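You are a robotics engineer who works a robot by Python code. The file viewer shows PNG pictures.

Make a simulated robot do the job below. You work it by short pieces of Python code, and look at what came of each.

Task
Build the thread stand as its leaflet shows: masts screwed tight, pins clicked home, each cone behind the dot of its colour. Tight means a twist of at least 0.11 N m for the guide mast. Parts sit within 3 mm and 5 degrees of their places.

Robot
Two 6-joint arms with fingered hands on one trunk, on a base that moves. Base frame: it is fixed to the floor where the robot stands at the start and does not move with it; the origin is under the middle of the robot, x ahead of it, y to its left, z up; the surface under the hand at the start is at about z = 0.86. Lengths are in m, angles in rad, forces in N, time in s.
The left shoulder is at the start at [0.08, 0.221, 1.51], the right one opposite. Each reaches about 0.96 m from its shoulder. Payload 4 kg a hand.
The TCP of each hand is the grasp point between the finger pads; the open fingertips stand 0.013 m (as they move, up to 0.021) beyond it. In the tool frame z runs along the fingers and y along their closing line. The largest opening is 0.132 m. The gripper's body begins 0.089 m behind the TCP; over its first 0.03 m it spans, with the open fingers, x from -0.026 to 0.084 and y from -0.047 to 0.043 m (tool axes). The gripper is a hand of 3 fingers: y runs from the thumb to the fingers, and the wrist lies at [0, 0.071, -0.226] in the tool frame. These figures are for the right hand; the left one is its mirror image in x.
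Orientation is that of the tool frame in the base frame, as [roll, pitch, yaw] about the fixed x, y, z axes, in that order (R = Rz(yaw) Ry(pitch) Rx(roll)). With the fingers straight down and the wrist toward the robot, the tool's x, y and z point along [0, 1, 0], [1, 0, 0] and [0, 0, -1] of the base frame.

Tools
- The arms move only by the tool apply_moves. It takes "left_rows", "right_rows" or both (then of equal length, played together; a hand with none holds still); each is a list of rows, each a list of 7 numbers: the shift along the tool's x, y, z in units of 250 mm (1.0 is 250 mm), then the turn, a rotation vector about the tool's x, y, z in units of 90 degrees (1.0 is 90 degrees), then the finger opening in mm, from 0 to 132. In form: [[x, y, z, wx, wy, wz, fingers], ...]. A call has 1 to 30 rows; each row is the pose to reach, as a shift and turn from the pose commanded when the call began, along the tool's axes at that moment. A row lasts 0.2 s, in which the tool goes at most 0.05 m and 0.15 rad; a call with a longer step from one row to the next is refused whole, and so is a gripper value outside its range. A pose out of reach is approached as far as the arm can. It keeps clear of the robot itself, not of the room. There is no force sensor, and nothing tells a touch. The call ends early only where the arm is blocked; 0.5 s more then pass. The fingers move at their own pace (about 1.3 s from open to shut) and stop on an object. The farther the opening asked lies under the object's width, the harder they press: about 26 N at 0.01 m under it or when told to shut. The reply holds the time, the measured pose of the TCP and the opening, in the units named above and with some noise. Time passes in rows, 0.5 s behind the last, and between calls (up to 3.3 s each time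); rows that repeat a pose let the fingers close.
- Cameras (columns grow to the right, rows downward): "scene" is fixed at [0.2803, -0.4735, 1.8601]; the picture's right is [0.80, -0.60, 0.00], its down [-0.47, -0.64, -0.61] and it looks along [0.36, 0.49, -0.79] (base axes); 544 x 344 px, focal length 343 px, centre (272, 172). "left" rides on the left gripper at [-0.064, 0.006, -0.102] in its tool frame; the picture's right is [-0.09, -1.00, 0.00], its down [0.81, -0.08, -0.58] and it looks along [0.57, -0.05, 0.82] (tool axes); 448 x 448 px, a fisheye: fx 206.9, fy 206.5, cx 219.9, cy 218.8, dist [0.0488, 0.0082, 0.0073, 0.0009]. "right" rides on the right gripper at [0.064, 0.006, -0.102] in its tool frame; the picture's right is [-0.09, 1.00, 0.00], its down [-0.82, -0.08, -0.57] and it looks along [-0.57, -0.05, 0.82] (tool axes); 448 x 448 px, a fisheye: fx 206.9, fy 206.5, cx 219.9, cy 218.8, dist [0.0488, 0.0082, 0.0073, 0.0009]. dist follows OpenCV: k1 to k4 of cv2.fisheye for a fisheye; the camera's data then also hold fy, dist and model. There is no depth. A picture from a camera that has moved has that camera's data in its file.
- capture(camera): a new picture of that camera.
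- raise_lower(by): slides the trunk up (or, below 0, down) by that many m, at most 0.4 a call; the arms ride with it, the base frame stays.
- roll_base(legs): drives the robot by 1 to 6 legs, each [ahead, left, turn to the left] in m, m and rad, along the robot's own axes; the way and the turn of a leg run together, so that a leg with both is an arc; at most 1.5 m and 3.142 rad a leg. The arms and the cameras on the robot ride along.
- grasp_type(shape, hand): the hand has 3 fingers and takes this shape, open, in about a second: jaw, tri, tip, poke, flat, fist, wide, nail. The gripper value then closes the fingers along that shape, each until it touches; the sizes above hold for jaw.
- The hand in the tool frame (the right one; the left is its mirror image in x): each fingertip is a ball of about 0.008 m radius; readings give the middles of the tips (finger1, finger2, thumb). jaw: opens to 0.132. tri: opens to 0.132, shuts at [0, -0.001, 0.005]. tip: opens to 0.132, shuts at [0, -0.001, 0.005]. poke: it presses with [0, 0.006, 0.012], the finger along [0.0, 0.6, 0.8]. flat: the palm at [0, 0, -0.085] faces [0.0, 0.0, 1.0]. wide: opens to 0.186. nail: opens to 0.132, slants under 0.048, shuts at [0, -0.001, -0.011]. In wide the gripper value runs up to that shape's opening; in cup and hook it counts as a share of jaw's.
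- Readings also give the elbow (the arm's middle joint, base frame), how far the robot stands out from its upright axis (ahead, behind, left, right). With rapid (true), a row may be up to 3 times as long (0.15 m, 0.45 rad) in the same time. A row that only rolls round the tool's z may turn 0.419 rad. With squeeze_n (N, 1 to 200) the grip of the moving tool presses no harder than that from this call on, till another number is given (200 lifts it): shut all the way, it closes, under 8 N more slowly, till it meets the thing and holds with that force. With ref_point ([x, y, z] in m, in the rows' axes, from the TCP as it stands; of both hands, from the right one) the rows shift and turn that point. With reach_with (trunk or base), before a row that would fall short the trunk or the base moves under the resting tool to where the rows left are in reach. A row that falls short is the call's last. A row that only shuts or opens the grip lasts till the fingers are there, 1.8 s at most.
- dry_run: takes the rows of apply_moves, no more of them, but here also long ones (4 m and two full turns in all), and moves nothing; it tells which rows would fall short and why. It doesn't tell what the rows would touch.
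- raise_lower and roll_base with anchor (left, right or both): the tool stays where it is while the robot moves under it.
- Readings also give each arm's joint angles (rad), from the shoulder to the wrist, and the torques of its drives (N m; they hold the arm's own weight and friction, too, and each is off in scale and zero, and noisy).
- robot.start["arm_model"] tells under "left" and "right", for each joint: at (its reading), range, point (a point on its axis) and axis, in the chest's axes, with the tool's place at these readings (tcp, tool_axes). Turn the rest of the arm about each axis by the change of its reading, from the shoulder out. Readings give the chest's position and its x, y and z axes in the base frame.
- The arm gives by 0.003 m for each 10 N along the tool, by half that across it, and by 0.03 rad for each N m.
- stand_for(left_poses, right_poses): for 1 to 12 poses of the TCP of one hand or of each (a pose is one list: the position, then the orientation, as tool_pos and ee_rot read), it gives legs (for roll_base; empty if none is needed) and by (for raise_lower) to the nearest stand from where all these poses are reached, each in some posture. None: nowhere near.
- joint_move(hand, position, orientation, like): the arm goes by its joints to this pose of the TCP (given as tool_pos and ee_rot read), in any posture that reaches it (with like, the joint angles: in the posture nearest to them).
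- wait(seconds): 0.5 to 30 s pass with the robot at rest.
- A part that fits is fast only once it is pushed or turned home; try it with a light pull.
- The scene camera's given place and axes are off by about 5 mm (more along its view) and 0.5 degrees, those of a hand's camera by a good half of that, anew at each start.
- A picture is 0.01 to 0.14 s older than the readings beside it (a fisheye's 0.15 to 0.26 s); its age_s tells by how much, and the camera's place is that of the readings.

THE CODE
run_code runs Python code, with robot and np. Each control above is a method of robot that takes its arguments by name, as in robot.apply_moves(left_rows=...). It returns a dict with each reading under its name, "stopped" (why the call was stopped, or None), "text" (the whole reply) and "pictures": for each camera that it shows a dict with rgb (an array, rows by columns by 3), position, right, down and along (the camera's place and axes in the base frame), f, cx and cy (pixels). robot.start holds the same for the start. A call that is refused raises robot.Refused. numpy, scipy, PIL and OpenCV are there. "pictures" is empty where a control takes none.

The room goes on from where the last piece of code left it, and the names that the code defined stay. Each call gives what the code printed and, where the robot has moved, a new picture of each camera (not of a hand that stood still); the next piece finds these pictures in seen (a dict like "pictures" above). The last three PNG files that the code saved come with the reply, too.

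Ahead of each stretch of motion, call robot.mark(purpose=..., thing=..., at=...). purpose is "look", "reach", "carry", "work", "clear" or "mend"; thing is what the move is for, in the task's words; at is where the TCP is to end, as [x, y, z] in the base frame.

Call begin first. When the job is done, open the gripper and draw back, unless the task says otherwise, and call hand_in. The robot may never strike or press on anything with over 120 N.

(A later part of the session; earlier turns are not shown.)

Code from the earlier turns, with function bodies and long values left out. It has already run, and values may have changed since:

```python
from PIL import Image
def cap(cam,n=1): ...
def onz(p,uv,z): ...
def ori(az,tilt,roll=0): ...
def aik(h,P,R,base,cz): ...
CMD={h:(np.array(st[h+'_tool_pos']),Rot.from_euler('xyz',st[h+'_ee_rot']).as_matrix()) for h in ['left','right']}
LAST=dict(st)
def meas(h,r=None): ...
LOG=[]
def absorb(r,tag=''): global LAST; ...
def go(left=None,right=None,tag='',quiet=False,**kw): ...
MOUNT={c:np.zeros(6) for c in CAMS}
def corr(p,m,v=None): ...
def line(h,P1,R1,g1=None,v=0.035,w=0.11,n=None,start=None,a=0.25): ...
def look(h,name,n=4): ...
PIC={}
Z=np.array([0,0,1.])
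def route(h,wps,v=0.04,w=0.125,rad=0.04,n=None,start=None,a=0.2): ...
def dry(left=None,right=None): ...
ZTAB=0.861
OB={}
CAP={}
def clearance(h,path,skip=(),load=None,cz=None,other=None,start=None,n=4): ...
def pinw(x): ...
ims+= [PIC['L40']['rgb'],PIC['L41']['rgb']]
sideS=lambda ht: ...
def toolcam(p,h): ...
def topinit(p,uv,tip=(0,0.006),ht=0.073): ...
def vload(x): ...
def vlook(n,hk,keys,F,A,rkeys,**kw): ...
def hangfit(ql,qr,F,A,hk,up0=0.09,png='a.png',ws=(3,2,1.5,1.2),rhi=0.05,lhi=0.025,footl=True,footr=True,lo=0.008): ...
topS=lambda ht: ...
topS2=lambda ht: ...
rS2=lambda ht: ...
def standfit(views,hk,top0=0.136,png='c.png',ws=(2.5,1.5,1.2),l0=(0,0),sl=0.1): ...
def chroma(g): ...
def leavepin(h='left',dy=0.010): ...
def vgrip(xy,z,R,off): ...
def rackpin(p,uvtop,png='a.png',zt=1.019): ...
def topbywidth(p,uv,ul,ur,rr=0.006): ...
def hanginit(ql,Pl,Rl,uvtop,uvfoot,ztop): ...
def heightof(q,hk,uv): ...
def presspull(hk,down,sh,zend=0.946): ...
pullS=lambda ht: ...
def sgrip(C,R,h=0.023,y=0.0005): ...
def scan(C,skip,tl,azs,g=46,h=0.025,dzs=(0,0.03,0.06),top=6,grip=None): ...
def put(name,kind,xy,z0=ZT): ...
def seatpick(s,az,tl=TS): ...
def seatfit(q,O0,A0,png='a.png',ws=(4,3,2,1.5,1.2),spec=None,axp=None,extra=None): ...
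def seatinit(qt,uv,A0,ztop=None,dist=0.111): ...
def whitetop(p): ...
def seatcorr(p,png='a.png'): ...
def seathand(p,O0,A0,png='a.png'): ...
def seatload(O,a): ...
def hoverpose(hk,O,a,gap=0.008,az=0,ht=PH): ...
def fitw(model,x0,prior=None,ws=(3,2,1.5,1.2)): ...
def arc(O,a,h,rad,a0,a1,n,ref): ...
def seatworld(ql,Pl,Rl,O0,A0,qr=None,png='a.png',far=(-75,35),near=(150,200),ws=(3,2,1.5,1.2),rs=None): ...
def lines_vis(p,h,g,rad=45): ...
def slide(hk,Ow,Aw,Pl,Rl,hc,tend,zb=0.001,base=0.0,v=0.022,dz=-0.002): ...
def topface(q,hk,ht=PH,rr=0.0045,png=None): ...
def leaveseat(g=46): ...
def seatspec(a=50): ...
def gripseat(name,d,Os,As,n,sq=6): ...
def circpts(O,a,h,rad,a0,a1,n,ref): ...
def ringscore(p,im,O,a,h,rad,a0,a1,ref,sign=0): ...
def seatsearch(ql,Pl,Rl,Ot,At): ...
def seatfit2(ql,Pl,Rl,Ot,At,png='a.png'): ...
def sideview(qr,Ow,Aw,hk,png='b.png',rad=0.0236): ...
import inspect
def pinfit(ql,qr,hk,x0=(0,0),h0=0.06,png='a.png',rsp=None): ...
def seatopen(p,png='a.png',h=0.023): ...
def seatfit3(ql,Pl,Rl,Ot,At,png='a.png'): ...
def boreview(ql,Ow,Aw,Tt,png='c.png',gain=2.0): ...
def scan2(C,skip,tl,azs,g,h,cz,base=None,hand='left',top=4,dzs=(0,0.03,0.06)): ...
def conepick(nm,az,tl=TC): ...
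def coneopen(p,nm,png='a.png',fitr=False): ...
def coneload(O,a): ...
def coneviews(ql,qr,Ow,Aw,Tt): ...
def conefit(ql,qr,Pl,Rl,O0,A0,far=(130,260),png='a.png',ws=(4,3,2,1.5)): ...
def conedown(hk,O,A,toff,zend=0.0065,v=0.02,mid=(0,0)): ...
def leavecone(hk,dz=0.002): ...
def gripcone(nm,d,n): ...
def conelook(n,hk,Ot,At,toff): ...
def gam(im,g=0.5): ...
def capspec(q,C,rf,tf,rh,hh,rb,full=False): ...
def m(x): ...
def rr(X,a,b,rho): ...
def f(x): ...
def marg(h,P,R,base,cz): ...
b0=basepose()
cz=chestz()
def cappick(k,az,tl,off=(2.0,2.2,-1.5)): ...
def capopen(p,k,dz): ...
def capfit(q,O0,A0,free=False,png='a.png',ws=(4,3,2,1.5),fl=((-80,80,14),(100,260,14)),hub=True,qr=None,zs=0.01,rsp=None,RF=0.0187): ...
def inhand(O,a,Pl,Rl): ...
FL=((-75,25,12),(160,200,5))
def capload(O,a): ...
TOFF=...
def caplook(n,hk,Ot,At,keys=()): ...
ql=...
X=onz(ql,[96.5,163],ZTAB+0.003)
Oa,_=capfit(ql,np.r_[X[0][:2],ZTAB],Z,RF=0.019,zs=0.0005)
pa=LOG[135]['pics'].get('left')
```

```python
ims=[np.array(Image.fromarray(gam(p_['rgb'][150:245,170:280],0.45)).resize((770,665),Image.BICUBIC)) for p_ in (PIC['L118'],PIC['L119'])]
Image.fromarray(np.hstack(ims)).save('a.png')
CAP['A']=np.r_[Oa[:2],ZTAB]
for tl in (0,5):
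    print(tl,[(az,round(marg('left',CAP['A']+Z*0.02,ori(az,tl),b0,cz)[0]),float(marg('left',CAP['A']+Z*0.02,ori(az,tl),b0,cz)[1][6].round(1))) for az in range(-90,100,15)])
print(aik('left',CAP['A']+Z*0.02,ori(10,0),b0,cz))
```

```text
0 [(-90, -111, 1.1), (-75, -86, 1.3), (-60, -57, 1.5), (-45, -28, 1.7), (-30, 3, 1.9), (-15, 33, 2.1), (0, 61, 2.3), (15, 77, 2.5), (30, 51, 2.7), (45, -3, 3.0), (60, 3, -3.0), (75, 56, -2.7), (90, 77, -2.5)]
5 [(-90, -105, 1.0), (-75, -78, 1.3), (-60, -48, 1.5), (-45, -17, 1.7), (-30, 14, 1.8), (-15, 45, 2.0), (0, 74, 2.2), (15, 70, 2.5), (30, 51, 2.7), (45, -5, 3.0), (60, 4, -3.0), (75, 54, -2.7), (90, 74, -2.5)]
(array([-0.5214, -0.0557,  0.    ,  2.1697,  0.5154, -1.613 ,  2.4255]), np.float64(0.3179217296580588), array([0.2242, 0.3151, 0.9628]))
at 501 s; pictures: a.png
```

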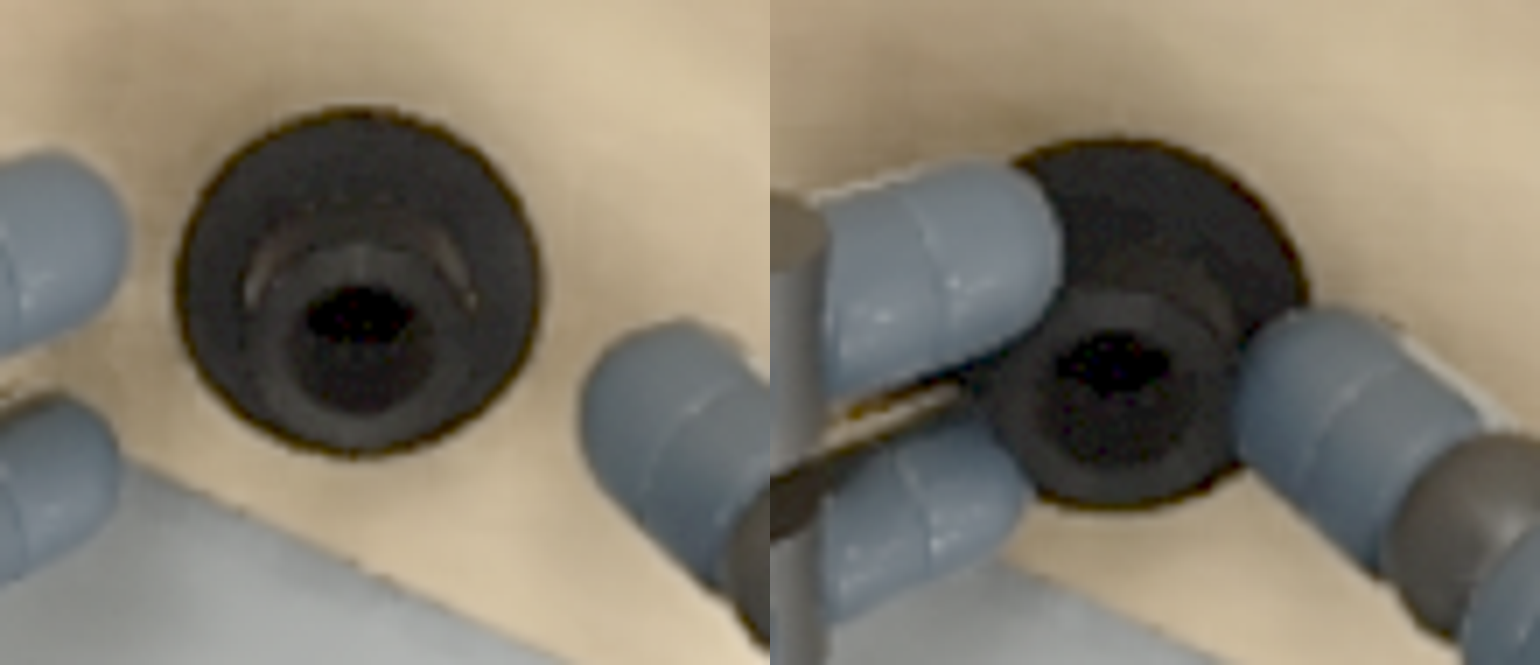

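```python
OB['capA']=[(CAP['A'][0],CAP['A'][1],0.019,ZTAB,ZTAB+0.004),(CAP['A'][0],CAP['A'][1],0.0106,ZTAB,ZTAB+0.016)]
HG=0.012; PA,RA=cappick('A',14,0,off=(2.0,2.2,-1.0))
P0,R0c=CMD['left']
wps=[(P0+[-0.002,0.03,0.002],R0c,20),(np.array([0.56,0.01,1.0]),ori(15,5),34),(np.array([0.515,0.078,0.94]),ori(14,1),36),(PA+Z*0.03,RA,36),(PA+Z*0.018,RA,36)]
path=route('left',wps,v=0.03,rad=0.015)+[(PA+Z*0.0115,RA,36),(PA+Z*0.010,RA,36)]
print(len(path)); c=clearance('left',path,n=6); ok=dry(left=path)
if ok and c>0.004:
    robot.mark(purpose='mend',thing='dropped cap',at=[float(v) for v in PA]); go(left=path,tag='to capA again')
    p=look('left','L121',8); P,R=p['tcp']; q=corr(p,MOUNT['left'],np.zeros(6)); Oc,_=capfit(q,CAP['A'],Z,RF=0.019,hub=False)
    print('shift',((Oc+Z*HG-(P+R@np.array([0,0.001,0.0047])))*1000).round(1),'by table',round((ZTAB+HG-P[2]+0.0047)*1000,1),'by reading',round((ZTAB+HG-meas('left')[0][2]+0.0047)*1000,1))
```

```text
13
left gaps mm [('capA', 10, 12), ('p3', 13, 1), ('table', 15, 12), ('cone0', 30, 2), ('mast1', 37, 3), ('p2', 56, 0)]
left rows 13 bad 0 max step [0.0294 0.0209]
['every row is in reach']
left meas [0.5052 0.092  0.888 ] err mm [ 0.4  4.2 -0.5] rot err mrad [3.2 1.8 3.2] grip 0.0345 q [-0.52 -0.07  0.    2.21  0.48 -1.6   2.49] tq [-0.98, 9.11, -0.86, 6.09, -0.01, 0.43, -0.3]
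t 503.5 chest [0.13, 0.0982, 1.3408]
L121 tcp [0.5064 0.0918 0.8868] off cmd mm [ 1.6  3.9 -1.7] mrad [4.7 2.3 5.4] | reading-cam [-1.2  0.2  1.2]
cap bottom [0.5082 0.0896 0.8594] axis [0. 0. 1.] sd [  0.14   0.08   0.29 200.   200.  ] 0.06
shift [  2.1  -3.1 -10.8] by table -9.1 by reading -10.3
at 504 s; pictures: scene, left, a.png
```

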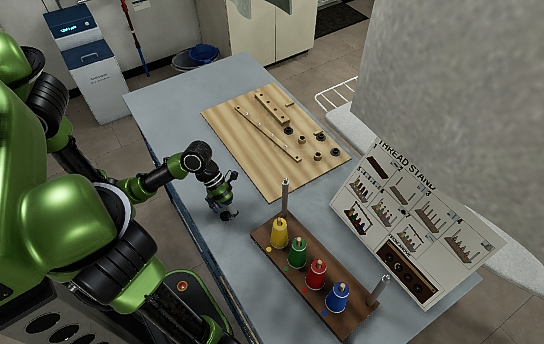

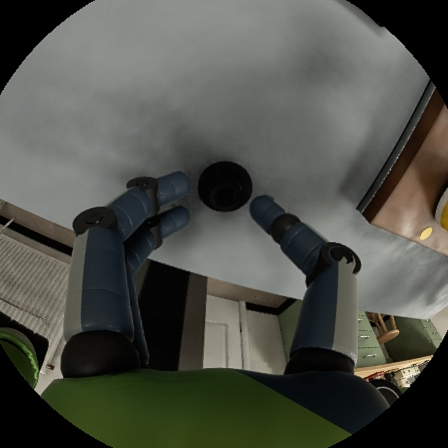

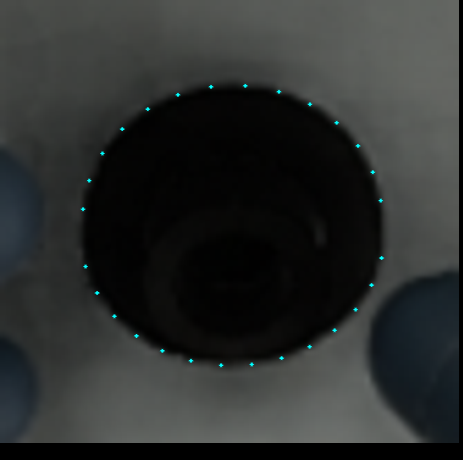

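```python
P0,R0c=CMD['left']; P1=P0+[0.0018,-0.003,-0.0103]
go(left=[(P1+Z*0.006,R0c,34),(P1+Z*0.0015,R0c,30),(P1,R0c,30)],tag='capA low'); print(LAST['left_fingertips'])
p=look('left','L122',8); P,R=p['tcp']; q=corr(p,MOUNT['left'],np.zeros(6)); Oc,_=capfit(q,Oc,Z,RF=0.019,hub=False,fl=((-60,40,12),(140,215,10)))
print('shift',((Oc+Z*HG-(P+R@np.array([0,0.001,0.0047])))*1000).round(1),'by table',round((ZTAB+HG-P[2]+0.0047)*1000,1),'by reading',round((ZTAB+HG-meas('left')[0][2]+0.0047)*1000,1))
```

```text
left meas [0.5089 0.0885 0.8774] err mm [ 2.3  3.7 -0.8] rot err mrad [3.2 1.8 3.2] grip 0.0289 q [-0.52 -0.07  0.    2.18  0.48 -1.57  2.48] tq [-1.08, 9.45, -1.08, 6.44, 0.05, 0.42, -0.32]
t 504.8 chest [0.13, 0.0982, 1.3408]
[[-0.0121, 0.023, 0.0061], [0.0121, 0.0229, 0.005], [0.0008, -0.0242, 0.0045]]
L122 tcp [0.5093 0.0866 0.8763] off cmd mm [ 2.7  1.8 -1.9] mrad [3.8 0.5 4.3] | reading-cam [-0.4  1.9  1.1]
cap bottom [0.5094 0.0879 0.8617] axis [0. 0. 1.] sd [  0.17   0.12   0.37 200.   200.  ] 0.2
shift [0.3 0.3 2. ] by table 1.4 by reading 0.3
at 505 s; pictures: scene, left, a.png
```

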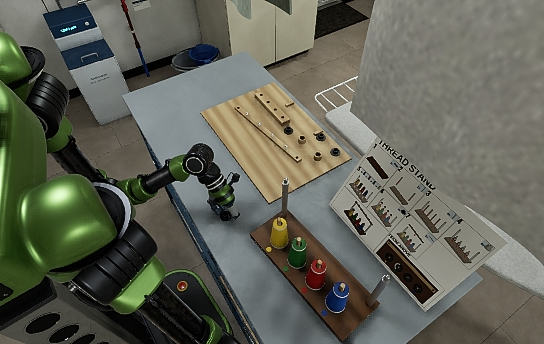

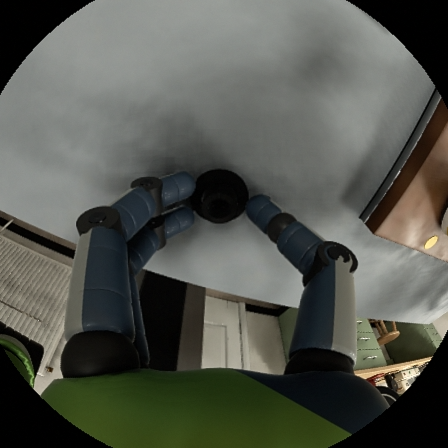

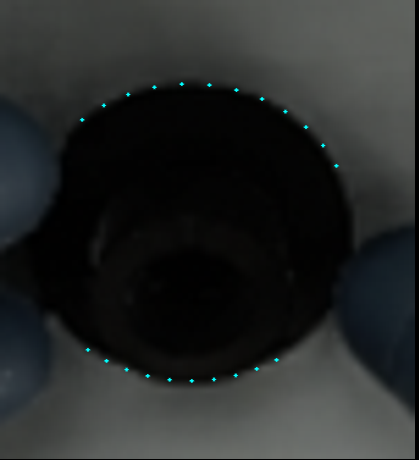

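```python
P0,R0c=CMD['left']; P1=P0+[0,0,0.0012]
go(left=[(P1,R0c,30),(P1,R0c,9),(P1,R0c,9),(P1,R0c,9)],tag='grip capA 2',squeeze_n=5); print(LAST['left_fingertips'])
def capheld(n,Ot,At,png='a.png'):
    p=look('left','L'+n,8); Pl,Rl=p['tcp']; ql=corr(p,MOUNT['left'],np.zeros(6))
    O,A=capfit(ql,Pl+Rl@Ot,Rl@At,free=True,fl=FL,RF=0.019,png=png,ws=(3,2,1.5)); print('w',p['reading']['left_grip_width'],p['reading']['left_fingertips']); return inhand(O,A,Pl,Rl)
Ot,At=capheld('123',np.array([0,0.001,0.016]),np.array([0,0,-1.]))
```

```text
left meas [0.5089 0.0883 0.8778] err mm [ 2.3  3.5 -1.6] rot err mrad [3.2 1.8 3.2] grip 0.0158 q [-0.52 -0.07  0.    2.18  0.48 -1.57  2.48] tq [-1.02, 9.42, -0.81, 6.66, 0.08, 0.41, -0.25]
t 506.4 chest [0.13, 0.0982, 1.3407]
[[-0.0119, 0.0158, 0.0058], [0.0121, 0.0138, 0.0048], [0.0002, -0.0168, 0.004]]
L123 tcp [0.5093 0.0863 0.8767] off cmd mm [ 2.7  1.5 -2.7] mrad [3.6 0.4 4.4] | reading-cam [-0.4  2.   1.1]
cap bottom [0.5102 0.0884 0.8624] axis [0.027 0.024 0.999] sd [0.17 0.12 0.36 5.4  9.08] 0.13
Traceback (most recent call last):
  File "code229", line 6, in <module>
    Ot,At=capheld('123',np.array([0,0.001,0.016]),np.array([0,0,-1.]))
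          ~~~~~~~^^^^^^^^^^^^^^^^^^^^^^^^^^^^^^^^^^^^^^^^^^^^^^^^^^^^^
  File "code229", line 5, in capheld
    O,A=capfit(ql,Pl+Rl@Ot,Rl@At,free=True,fl=FL,RF=0.019,png=png,ws=(3,2,1.5)); print('w',p['reading']['left_grip_width'],p['reading']['left_fingertips']); return inhand(O,A,Pl,Rl)
                                                                                           ~~~~~~~~~~~~^^^^^^^^^^^^^^^^^^^
KeyError: 'left_grip_width'
at 506 s; pictures: scene, left, a.png
```

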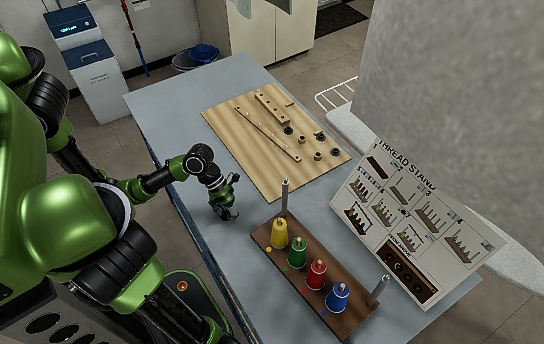

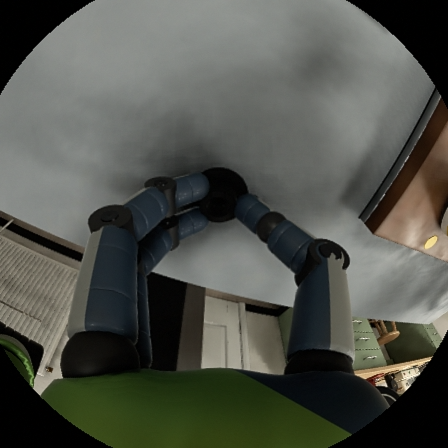

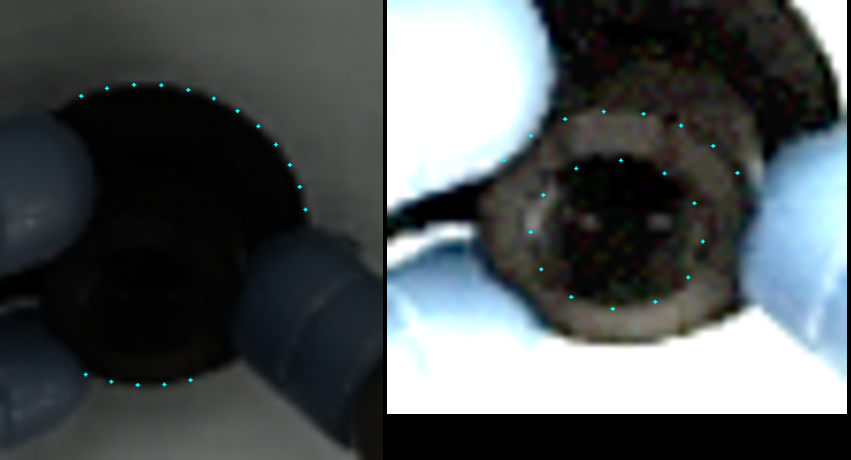

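```python
def capheld(n,Ot,At,png='a.png',p=None):
    p=p or look('left','L'+n,8); Pl,Rl=p['tcp']; ql=corr(p,MOUNT['left'],np.zeros(6))
    O,A=capfit(ql,Pl+Rl@Ot,Rl@At,free=True,fl=FL,RF=0.019,png=png,ws=(3,2,1.5)); return inhand(O,A,Pl,Rl)
Ot,At=capheld('123',np.array([0,0.001,0.016]),np.array([0,0,-1.]),p=PIC['L123'],png=None)
P0,R0c=CMD['left']
go(left=[(P0+Z*0.003,R0c,9),(P0+Z*0.008,R0c,9)],tag='capA lift'); print(LAST['left_fingertips'])
Ot,At=capheld('124',Ot,At)
def pair(n1,n2,png='b.png'):
    Image.fromarray(np.hstack([np.array(Image.fromarray(gam(PIC[n]['rgb'][155:240,175:275],0.45)).resize((700,595),Image.BICUBIC)) for n in (n1,n2)])).save(png)
pair('L123','L124')
```

```text
cap bottom [0.5102 0.0884 0.8624] axis [0.027 0.024 0.999] sd [0.17 0.12 0.36 5.4  9.08] 0.13
in hand [-1.4  1.7 14.4] [1.9 1.1] tips above bottom 9.8
left meas [0.5075 0.0872 0.8871] err mm [ 0.9  2.4 -0.3] rot err mrad [2.3 1.6 5.2] grip 0.0159 q [-0.52 -0.06  0.    2.19  0.48 -1.6   2.49] tq [-1.3, 11.21, -0.87, 6.71, 0.05, 0.27, -0.24]
t 507.3 chest [0.13, 0.0982, 1.3408]
[[-0.0119, 0.0158, 0.0058], [0.0121, 0.0138, 0.0048], [0.0002, -0.0168, 0.004]]
L124 tcp [0.5075 0.0869 0.8859] off cmd mm [ 0.9  2.  -1.5] mrad [2.  0.4 5.4] | reading-cam [-0.   0.3  1.2]
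cap bottom [0.5086 0.0887 0.8718] axis [0.015 0.035 0.999] sd [0.19 0.13 0.39 5.35 9.46] 0.18
in hand [-1.5  1.5 14.1] [1.3 1.9] tips above bottom 9.5
at 507 s; pictures: scene, left, a.png, b.png
```

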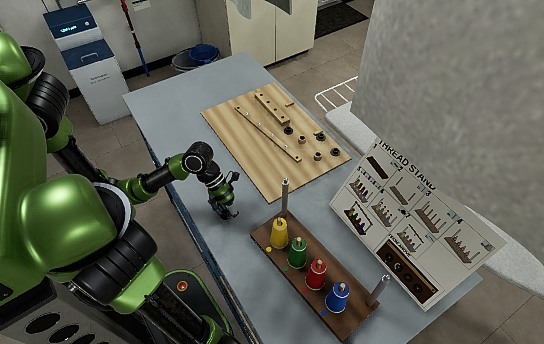

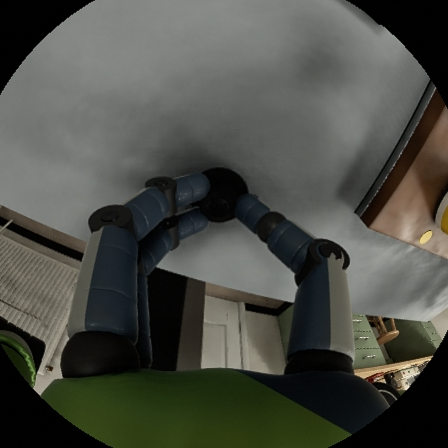

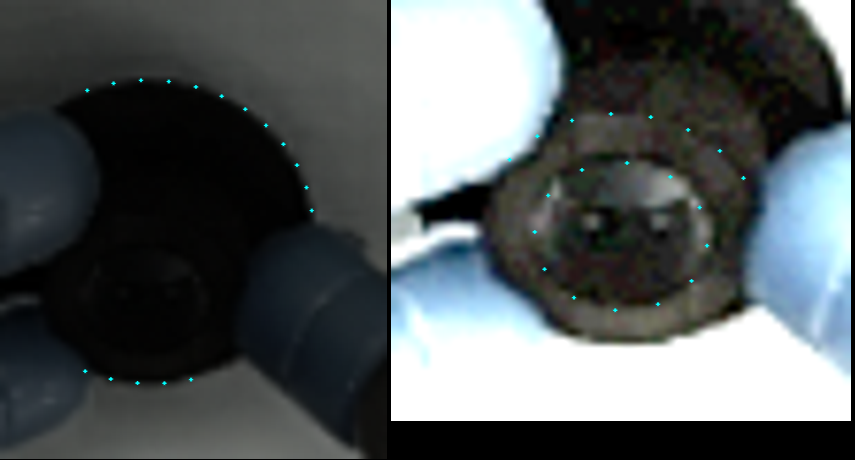

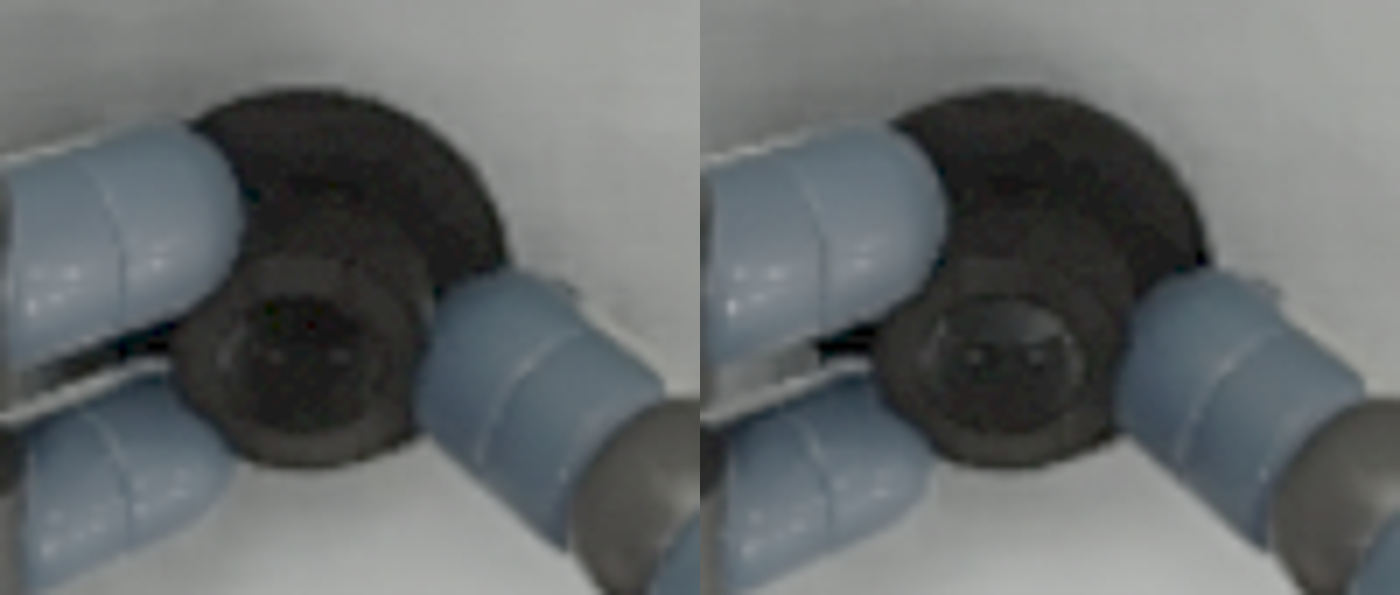

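```python
OB.pop('capA'); P0,R0c=CMD['left']
Ph,Rh=hoverpose('h0',Ot,At,0.007,az=13); Ph=Ph+np.r_[TOFF['h0'],0]+[0,-0.0005,0]; print(Ph)
robot.mark(purpose='carry',thing='first cap',at=[float(v) for v in Ph])
path=line('left',[0.545,0.03,0.925],ori(14,1),v=0.018); clearance('left',path,load=capload(Ot,At))
go(left=path,tag='capA part way'); print(LAST['left_fingertips'])
Ot,At=capheld('125',Ot,At); pair('L124','L125')
```

```text
[ 0.5808 -0.1023  1.0427]
left gaps mm [('table', 14, 0), ('board', 44, 5), ('cone0', 60, 5), ('mast1', 70, 5)]
left meas [0.5455 0.0319 0.925 ] err mm [0.5 1.9 0. ] rot err mrad [-0.2  2.5  3.3] grip 0.0158 q [-0.6   0.14  0.    2.09  0.43 -1.64  2.58] tq [-0.99, 14.7, -0.78, 6.2, 0.03, 0.42, -0.31]
t 508.9 chest [0.1302, 0.0979, 1.3407]
[[-0.0119, 0.0158, 0.0058], [0.0121, 0.0138, 0.0048], [0.0002, -0.0168, 0.004]]
L125 tcp [0.5474 0.0319 0.9239] off cmd mm [ 2.4  1.9 -1.1] mrad [-0.1  0.7  4. ] | reading-cam [-1.9  0.   1.1]
cap bottom [0.5486 0.0337 0.9096] axis [-0.     0.046  0.999] sd [ 0.17  0.12  0.37  5.35 10.68] 0.2
in hand [-1.3  1.5 14.4] [1.6 2.5] tips above bottom 9.8
at 509 s; pictures: scene, left, a.png, b.png
```

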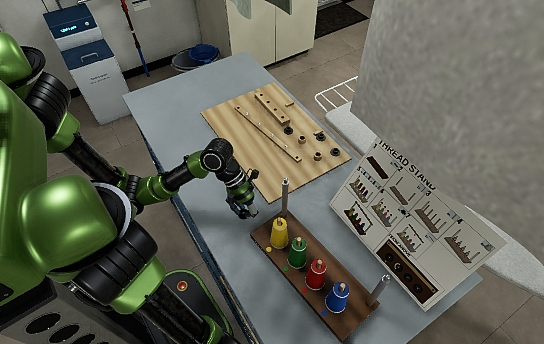

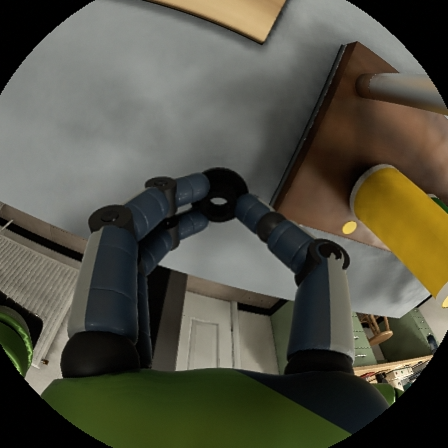

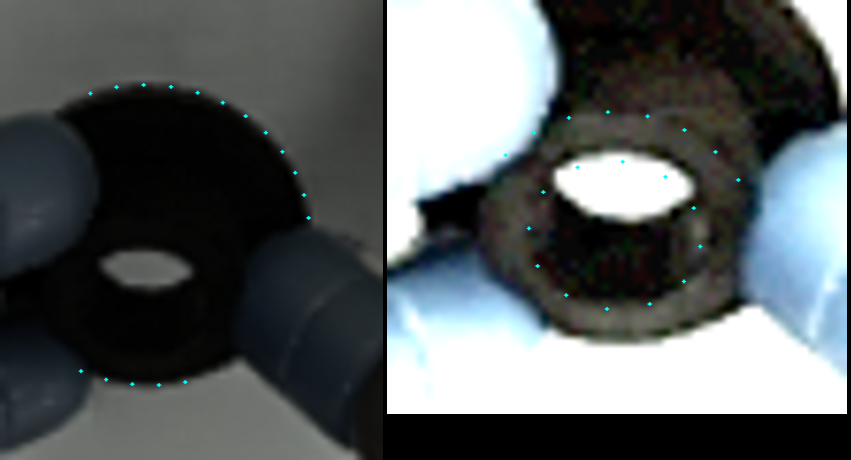

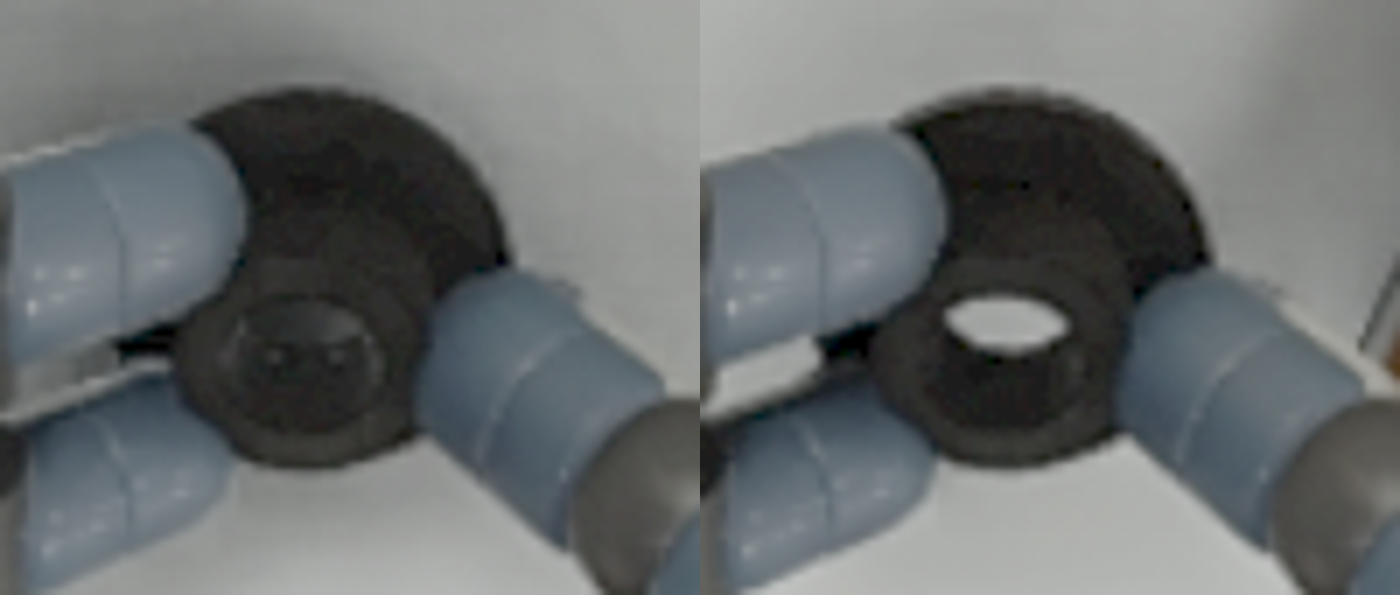

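```python
At=PIC['L123']['tcp'][1].T@Z; Ot=np.array([-0.0009,0.0018,0.0148])
def cg(path,g): return [(p_,r_,g) for p_,r_,_ in path]
Ph,Rh=hoverpose('h0',Ot,At,0.007,az=13); Ph=Ph+np.r_[TOFF['h0'],0]+[0,-0.0005,0]; print(Ph)
wps=[(np.array([0.57,-0.02,1.02]),ori(14,2),9),(Ph+[-0.002,0.032,0.013],Rh,9),(Ph+Z*0.004,Rh,9)]
path=route('left',wps,v=0.024,rad=0.015)+[(Ph+Z*0.001,Rh,9),(Ph,Rh,9)]
c=clearance('left',path,load=capload(Ot,At),n=6); ok=dry(left=path)
if ok and c>0.004:
    go(left=path,tag='capA to h0'); print(LAST['left_fingertips'])
    O,A,ql,qr,Pl,Rl=caplook('126','h0',Ot,At)
```

```text
[ 0.5817 -0.102   1.0435]
left gaps mm [('p3', 8, 12), ('mast1', 32, 4), ('cone0', 36, 12), ('board', 46, 0), ('p2', 46, 12), ('table', 53, 0)]
left rows 13 bad 0 max step [0.022  0.0136]
['every row is in reach']
left meas [ 0.5833 -0.0987  1.043 ] err mm [ 1.6  3.3 -0.5] rot err mrad [3.1 4.3 4.7] grip 0.0158 q [-0.77  0.58  0.    1.8   0.36 -1.76  2.76] tq [-0.56, 24.13, -0.96, 5.48, -0.02, 0.47, -0.26]
t 511.8 chest [0.1305, 0.0975, 1.3402]
[[-0.0119, 0.0158, 0.0058], [0.0121, 0.0138, 0.0048], [0.0002, -0.0168, 0.004]]
L126 tcp [ 0.5843 -0.0995  1.0412] off cmd mm [ 2.6  2.4 -2.3] mrad [1.7 3.5 4. ] | reading-cam [-1.   0.8  1.8]
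R126 tcp [ 0.4709 -0.5009  0.954 ] off cmd mm [ 0.9 -0.9  3. ] mrad [-6.5 -2.1  3.9] | reading-cam [ 0.  -1.4 -0.2]
d [-1.1  2.3  0.2 -2.5 -0.6  0.8] err 0.11 tcp-cmd [ 0.1  2.8 -1. ] mrad [1.  5.8 3.1]
d [ 0.3 -0.9 -1.  -0.1  0.9 -0.1] err 0.08 tcp-cmd [ 0.  -1.9  2.7] mrad [-6.3 -1.8  4.7]
cap bottom [ 0.5824 -0.0972  1.0276] axis [0.053 0.004 0.999] sd [0.2  0.12 0.39 5.91 9.36] 0.16
in hand [-1.1  1.7 14.9] [ 2.7 -0.1] tips above bottom 10.3
bottom - nominal pin top [-3.5  2.1  6.9]
at 512 s; pictures: scene, left, a.png, b.png, c.png
```

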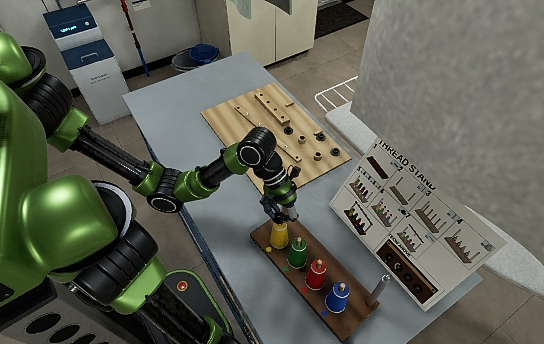

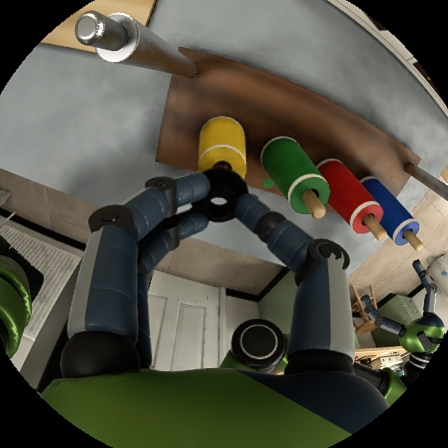

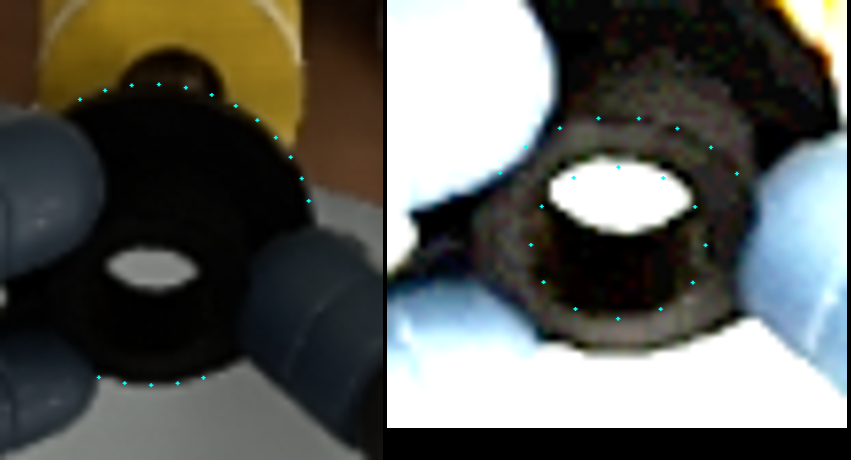

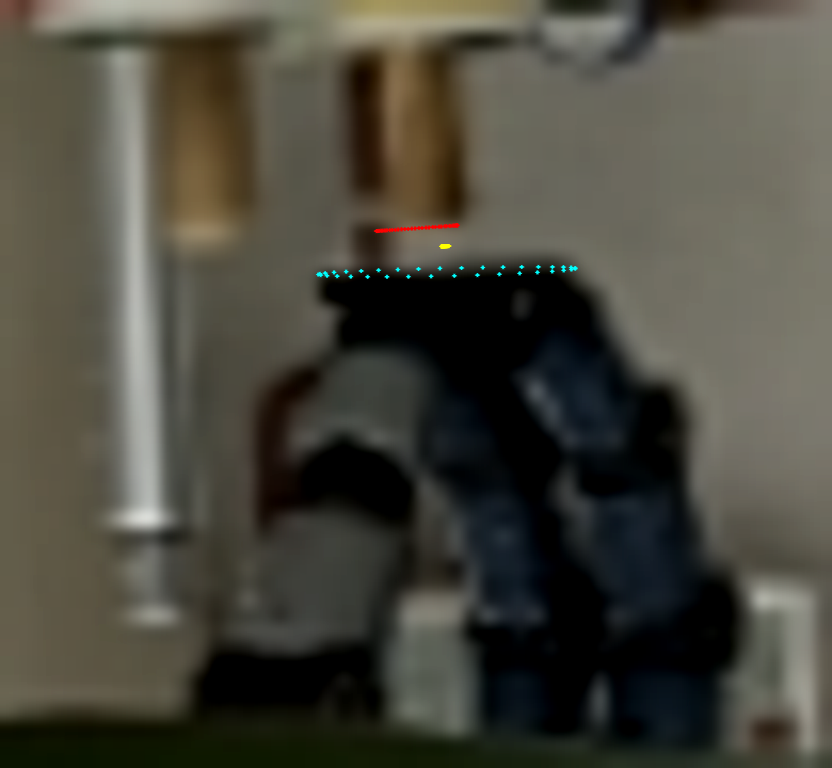

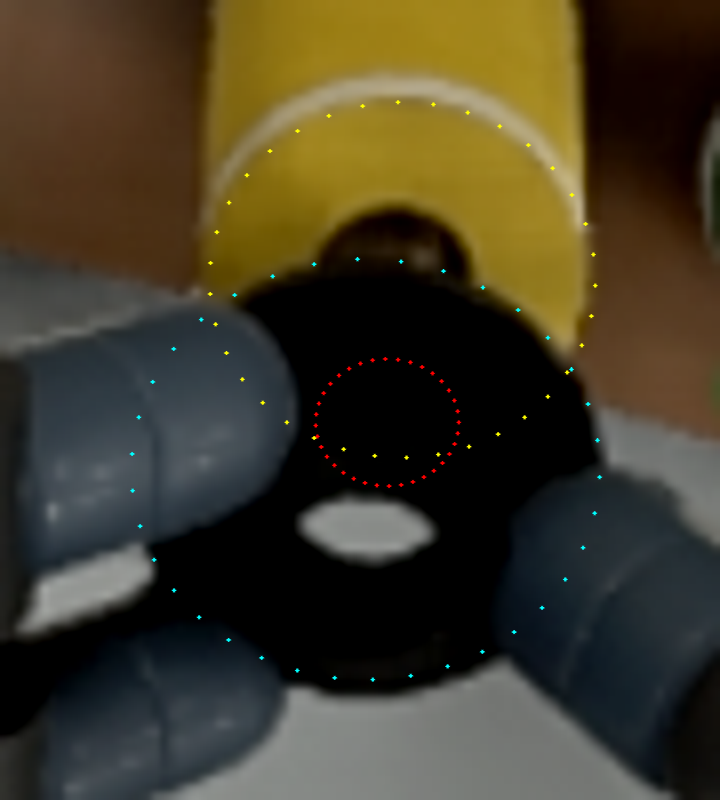

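```python
P0,R0c=CMD['left']; P1=P0+[0.0027,-0.0007,-0.0045]
go(left=[(P1+Z*0.003,R0c,9),(P1+Z*0.0005,R0c,9),(P1,R0c,9)],tag='capA near')
O,A,ql,qr,Pl,Rl=caplook('127','h0',Ot,At)
```

```text
left meas [ 0.5877 -0.1002  1.0385] err mm [ 3.3  2.5 -0.5] rot err mrad [0.9 4.9 1.7] grip 0.0155 q [-0.77  0.58  0.    1.79  0.36 -1.75  2.75] tq [-0.64, 24.12, -1.04, 5.79, -0.03, 0.46, -0.28]
t 512.6 chest [0.1305, 0.0974, 1.3402]
L127 tcp [ 0.587  -0.1015  1.0382] off cmd mm [ 2.6  1.2 -0.8] mrad [-0.2  4.8  4.5] | reading-cam [0.7 1.3 0.3]
R127 tcp [ 0.471  -0.5011  0.954 ] off cmd mm [ 1.  -1.1  3. ] mrad [-6.5 -2.1  3.9] | reading-cam [-0.1 -1.3 -0.3]
d [-1.   1.1  0.7 -1.1 -1.   0.1] err 0.11 tcp-cmd [ 0.9  1.8 -0.7] mrad [0.2 6.1 3.8]
d [ 0.3 -0.9 -0.9 -0.3  1.  -0.1] err 0.07 tcp-cmd [ 0.1 -2.   2.7] mrad [-6.  -1.8  4.8]
cap bottom [ 0.586  -0.0989  1.0237] axis [ 0.051 -0.003  0.999] sd [0.17 0.11 0.34 5.5  9.78] 0.19
in hand [-1.2  1.7 14.7] [ 2.5 -0.5] tips above bottom 10.2
bottom - nominal pin top [0.1 0.5 2.9]
at 513 s; pictures: scene, left, a.png, b.png, c.png
```

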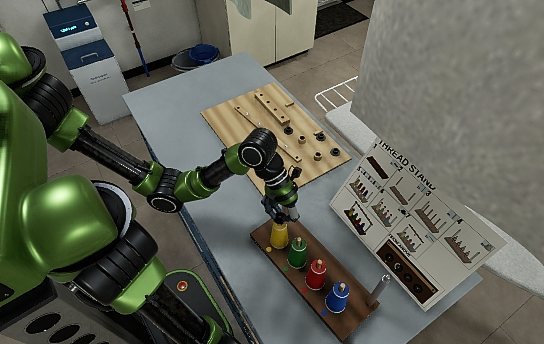

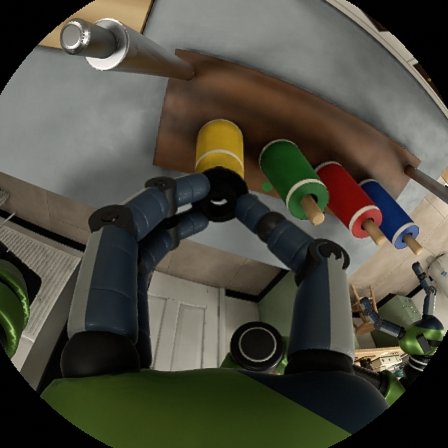

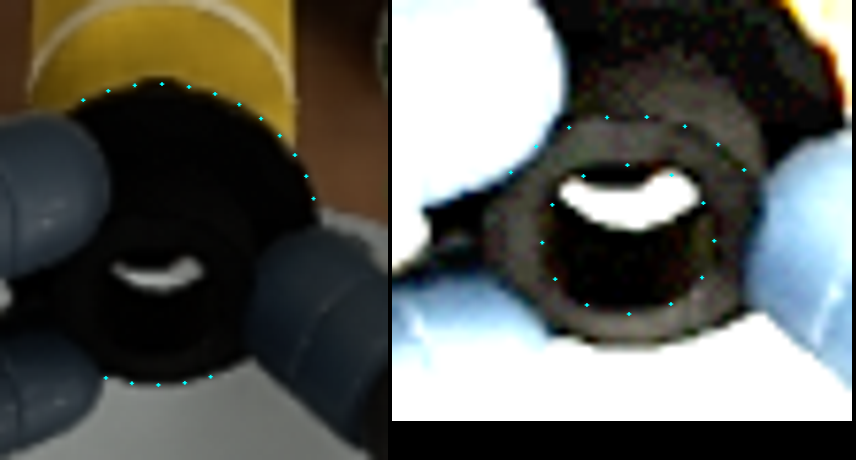

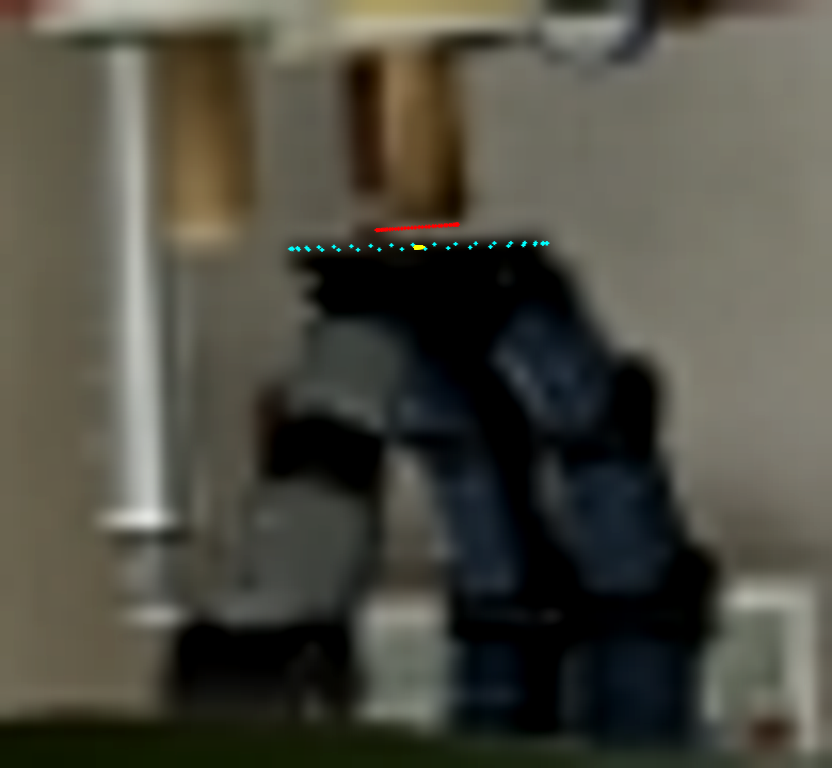

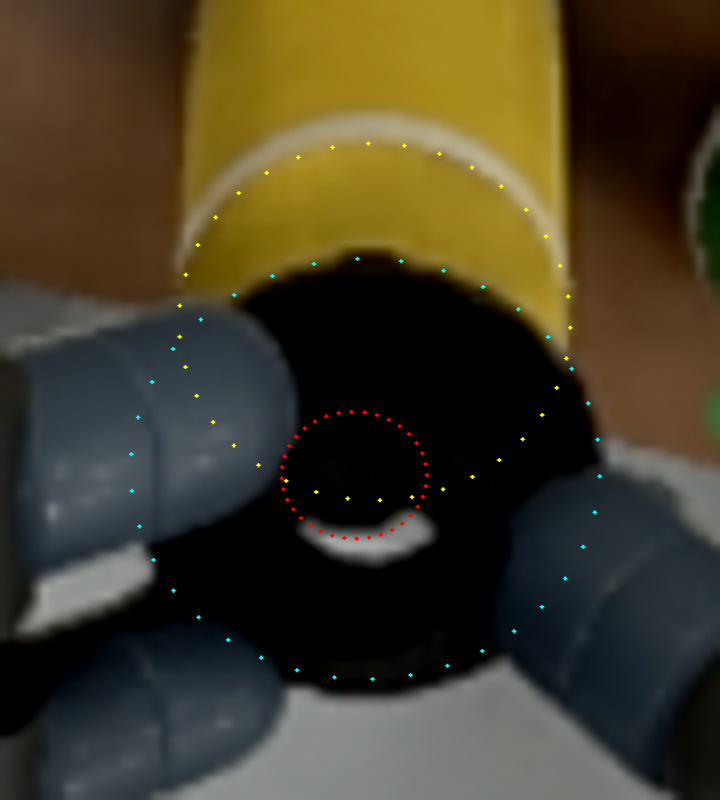

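```python
P0,R0c=CMD['left']; P1=P0+[-0.0004,0,0]
go(left=[(P1-Z*d,R0c,9) for d in (0.002,0.0045,0.008,0.013,0.019,0.025,0.029,0.030)],tag='capA down'); print(LAST['left_fingertips'])
O,A,ql,qr,Pl,Rl=caplook('128','h0',Ot,At)
```

```text
left meas [ 0.5851 -0.1002  1.0096] err mm [1.1 2.5 0.6] rot err mrad [1.4 2.9 1.7] grip 0.0143 q [-0.77  0.53  0.    1.78  0.35 -1.68  2.73] tq [-1.12, 21.51, -0.74, 4.81, -0.1, 0.21, -0.24]
t 514.7 chest [0.1301, 0.0976, 1.3403]
[[-0.0121, 0.0135, 0.0057], [0.0112, 0.0136, 0.0051], [0.0002, -0.0168, 0.004]]
L128 tcp [ 0.5862 -0.1004  1.0087] off cmd mm [ 2.2  2.3 -0.3] mrad [2.1 3.1 3.4] | reading-cam [-1.1  0.2  0.9]
R128 tcp [ 0.4709 -0.501   0.9539] off cmd mm [ 0.9 -1.   2.9] mrad [-6.4 -2.2  3.9] | reading-cam [-0.1 -1.3 -0.3]
d [-0.5  1.6  1.  -2.1 -0.4  0.2] err 0.11 tcp-cmd [-0.   2.2 -0.1] mrad [1.6 5.1 3.1]
d [ 0.4 -0.8 -0.8 -0.2  1.5 -0.4] err 0.08 tcp-cmd [-0.1 -1.7  2.7] mrad [-6.  -2.   5.4]
cap bottom [ 0.588  -0.0969  1.001 ] axis [ 0.066 -0.047  0.997] sd [ 0.24  0.15  0.51  6.16 10.97] 0.36
in hand [-4.8  2.5  7.9] [ 2.8 -3.1] tips above bottom 3.3
bottom - nominal pin top [  2.2   2.4 -19.7]
at 515 s; pictures: scene, left, a.png, b.png, c.png
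```

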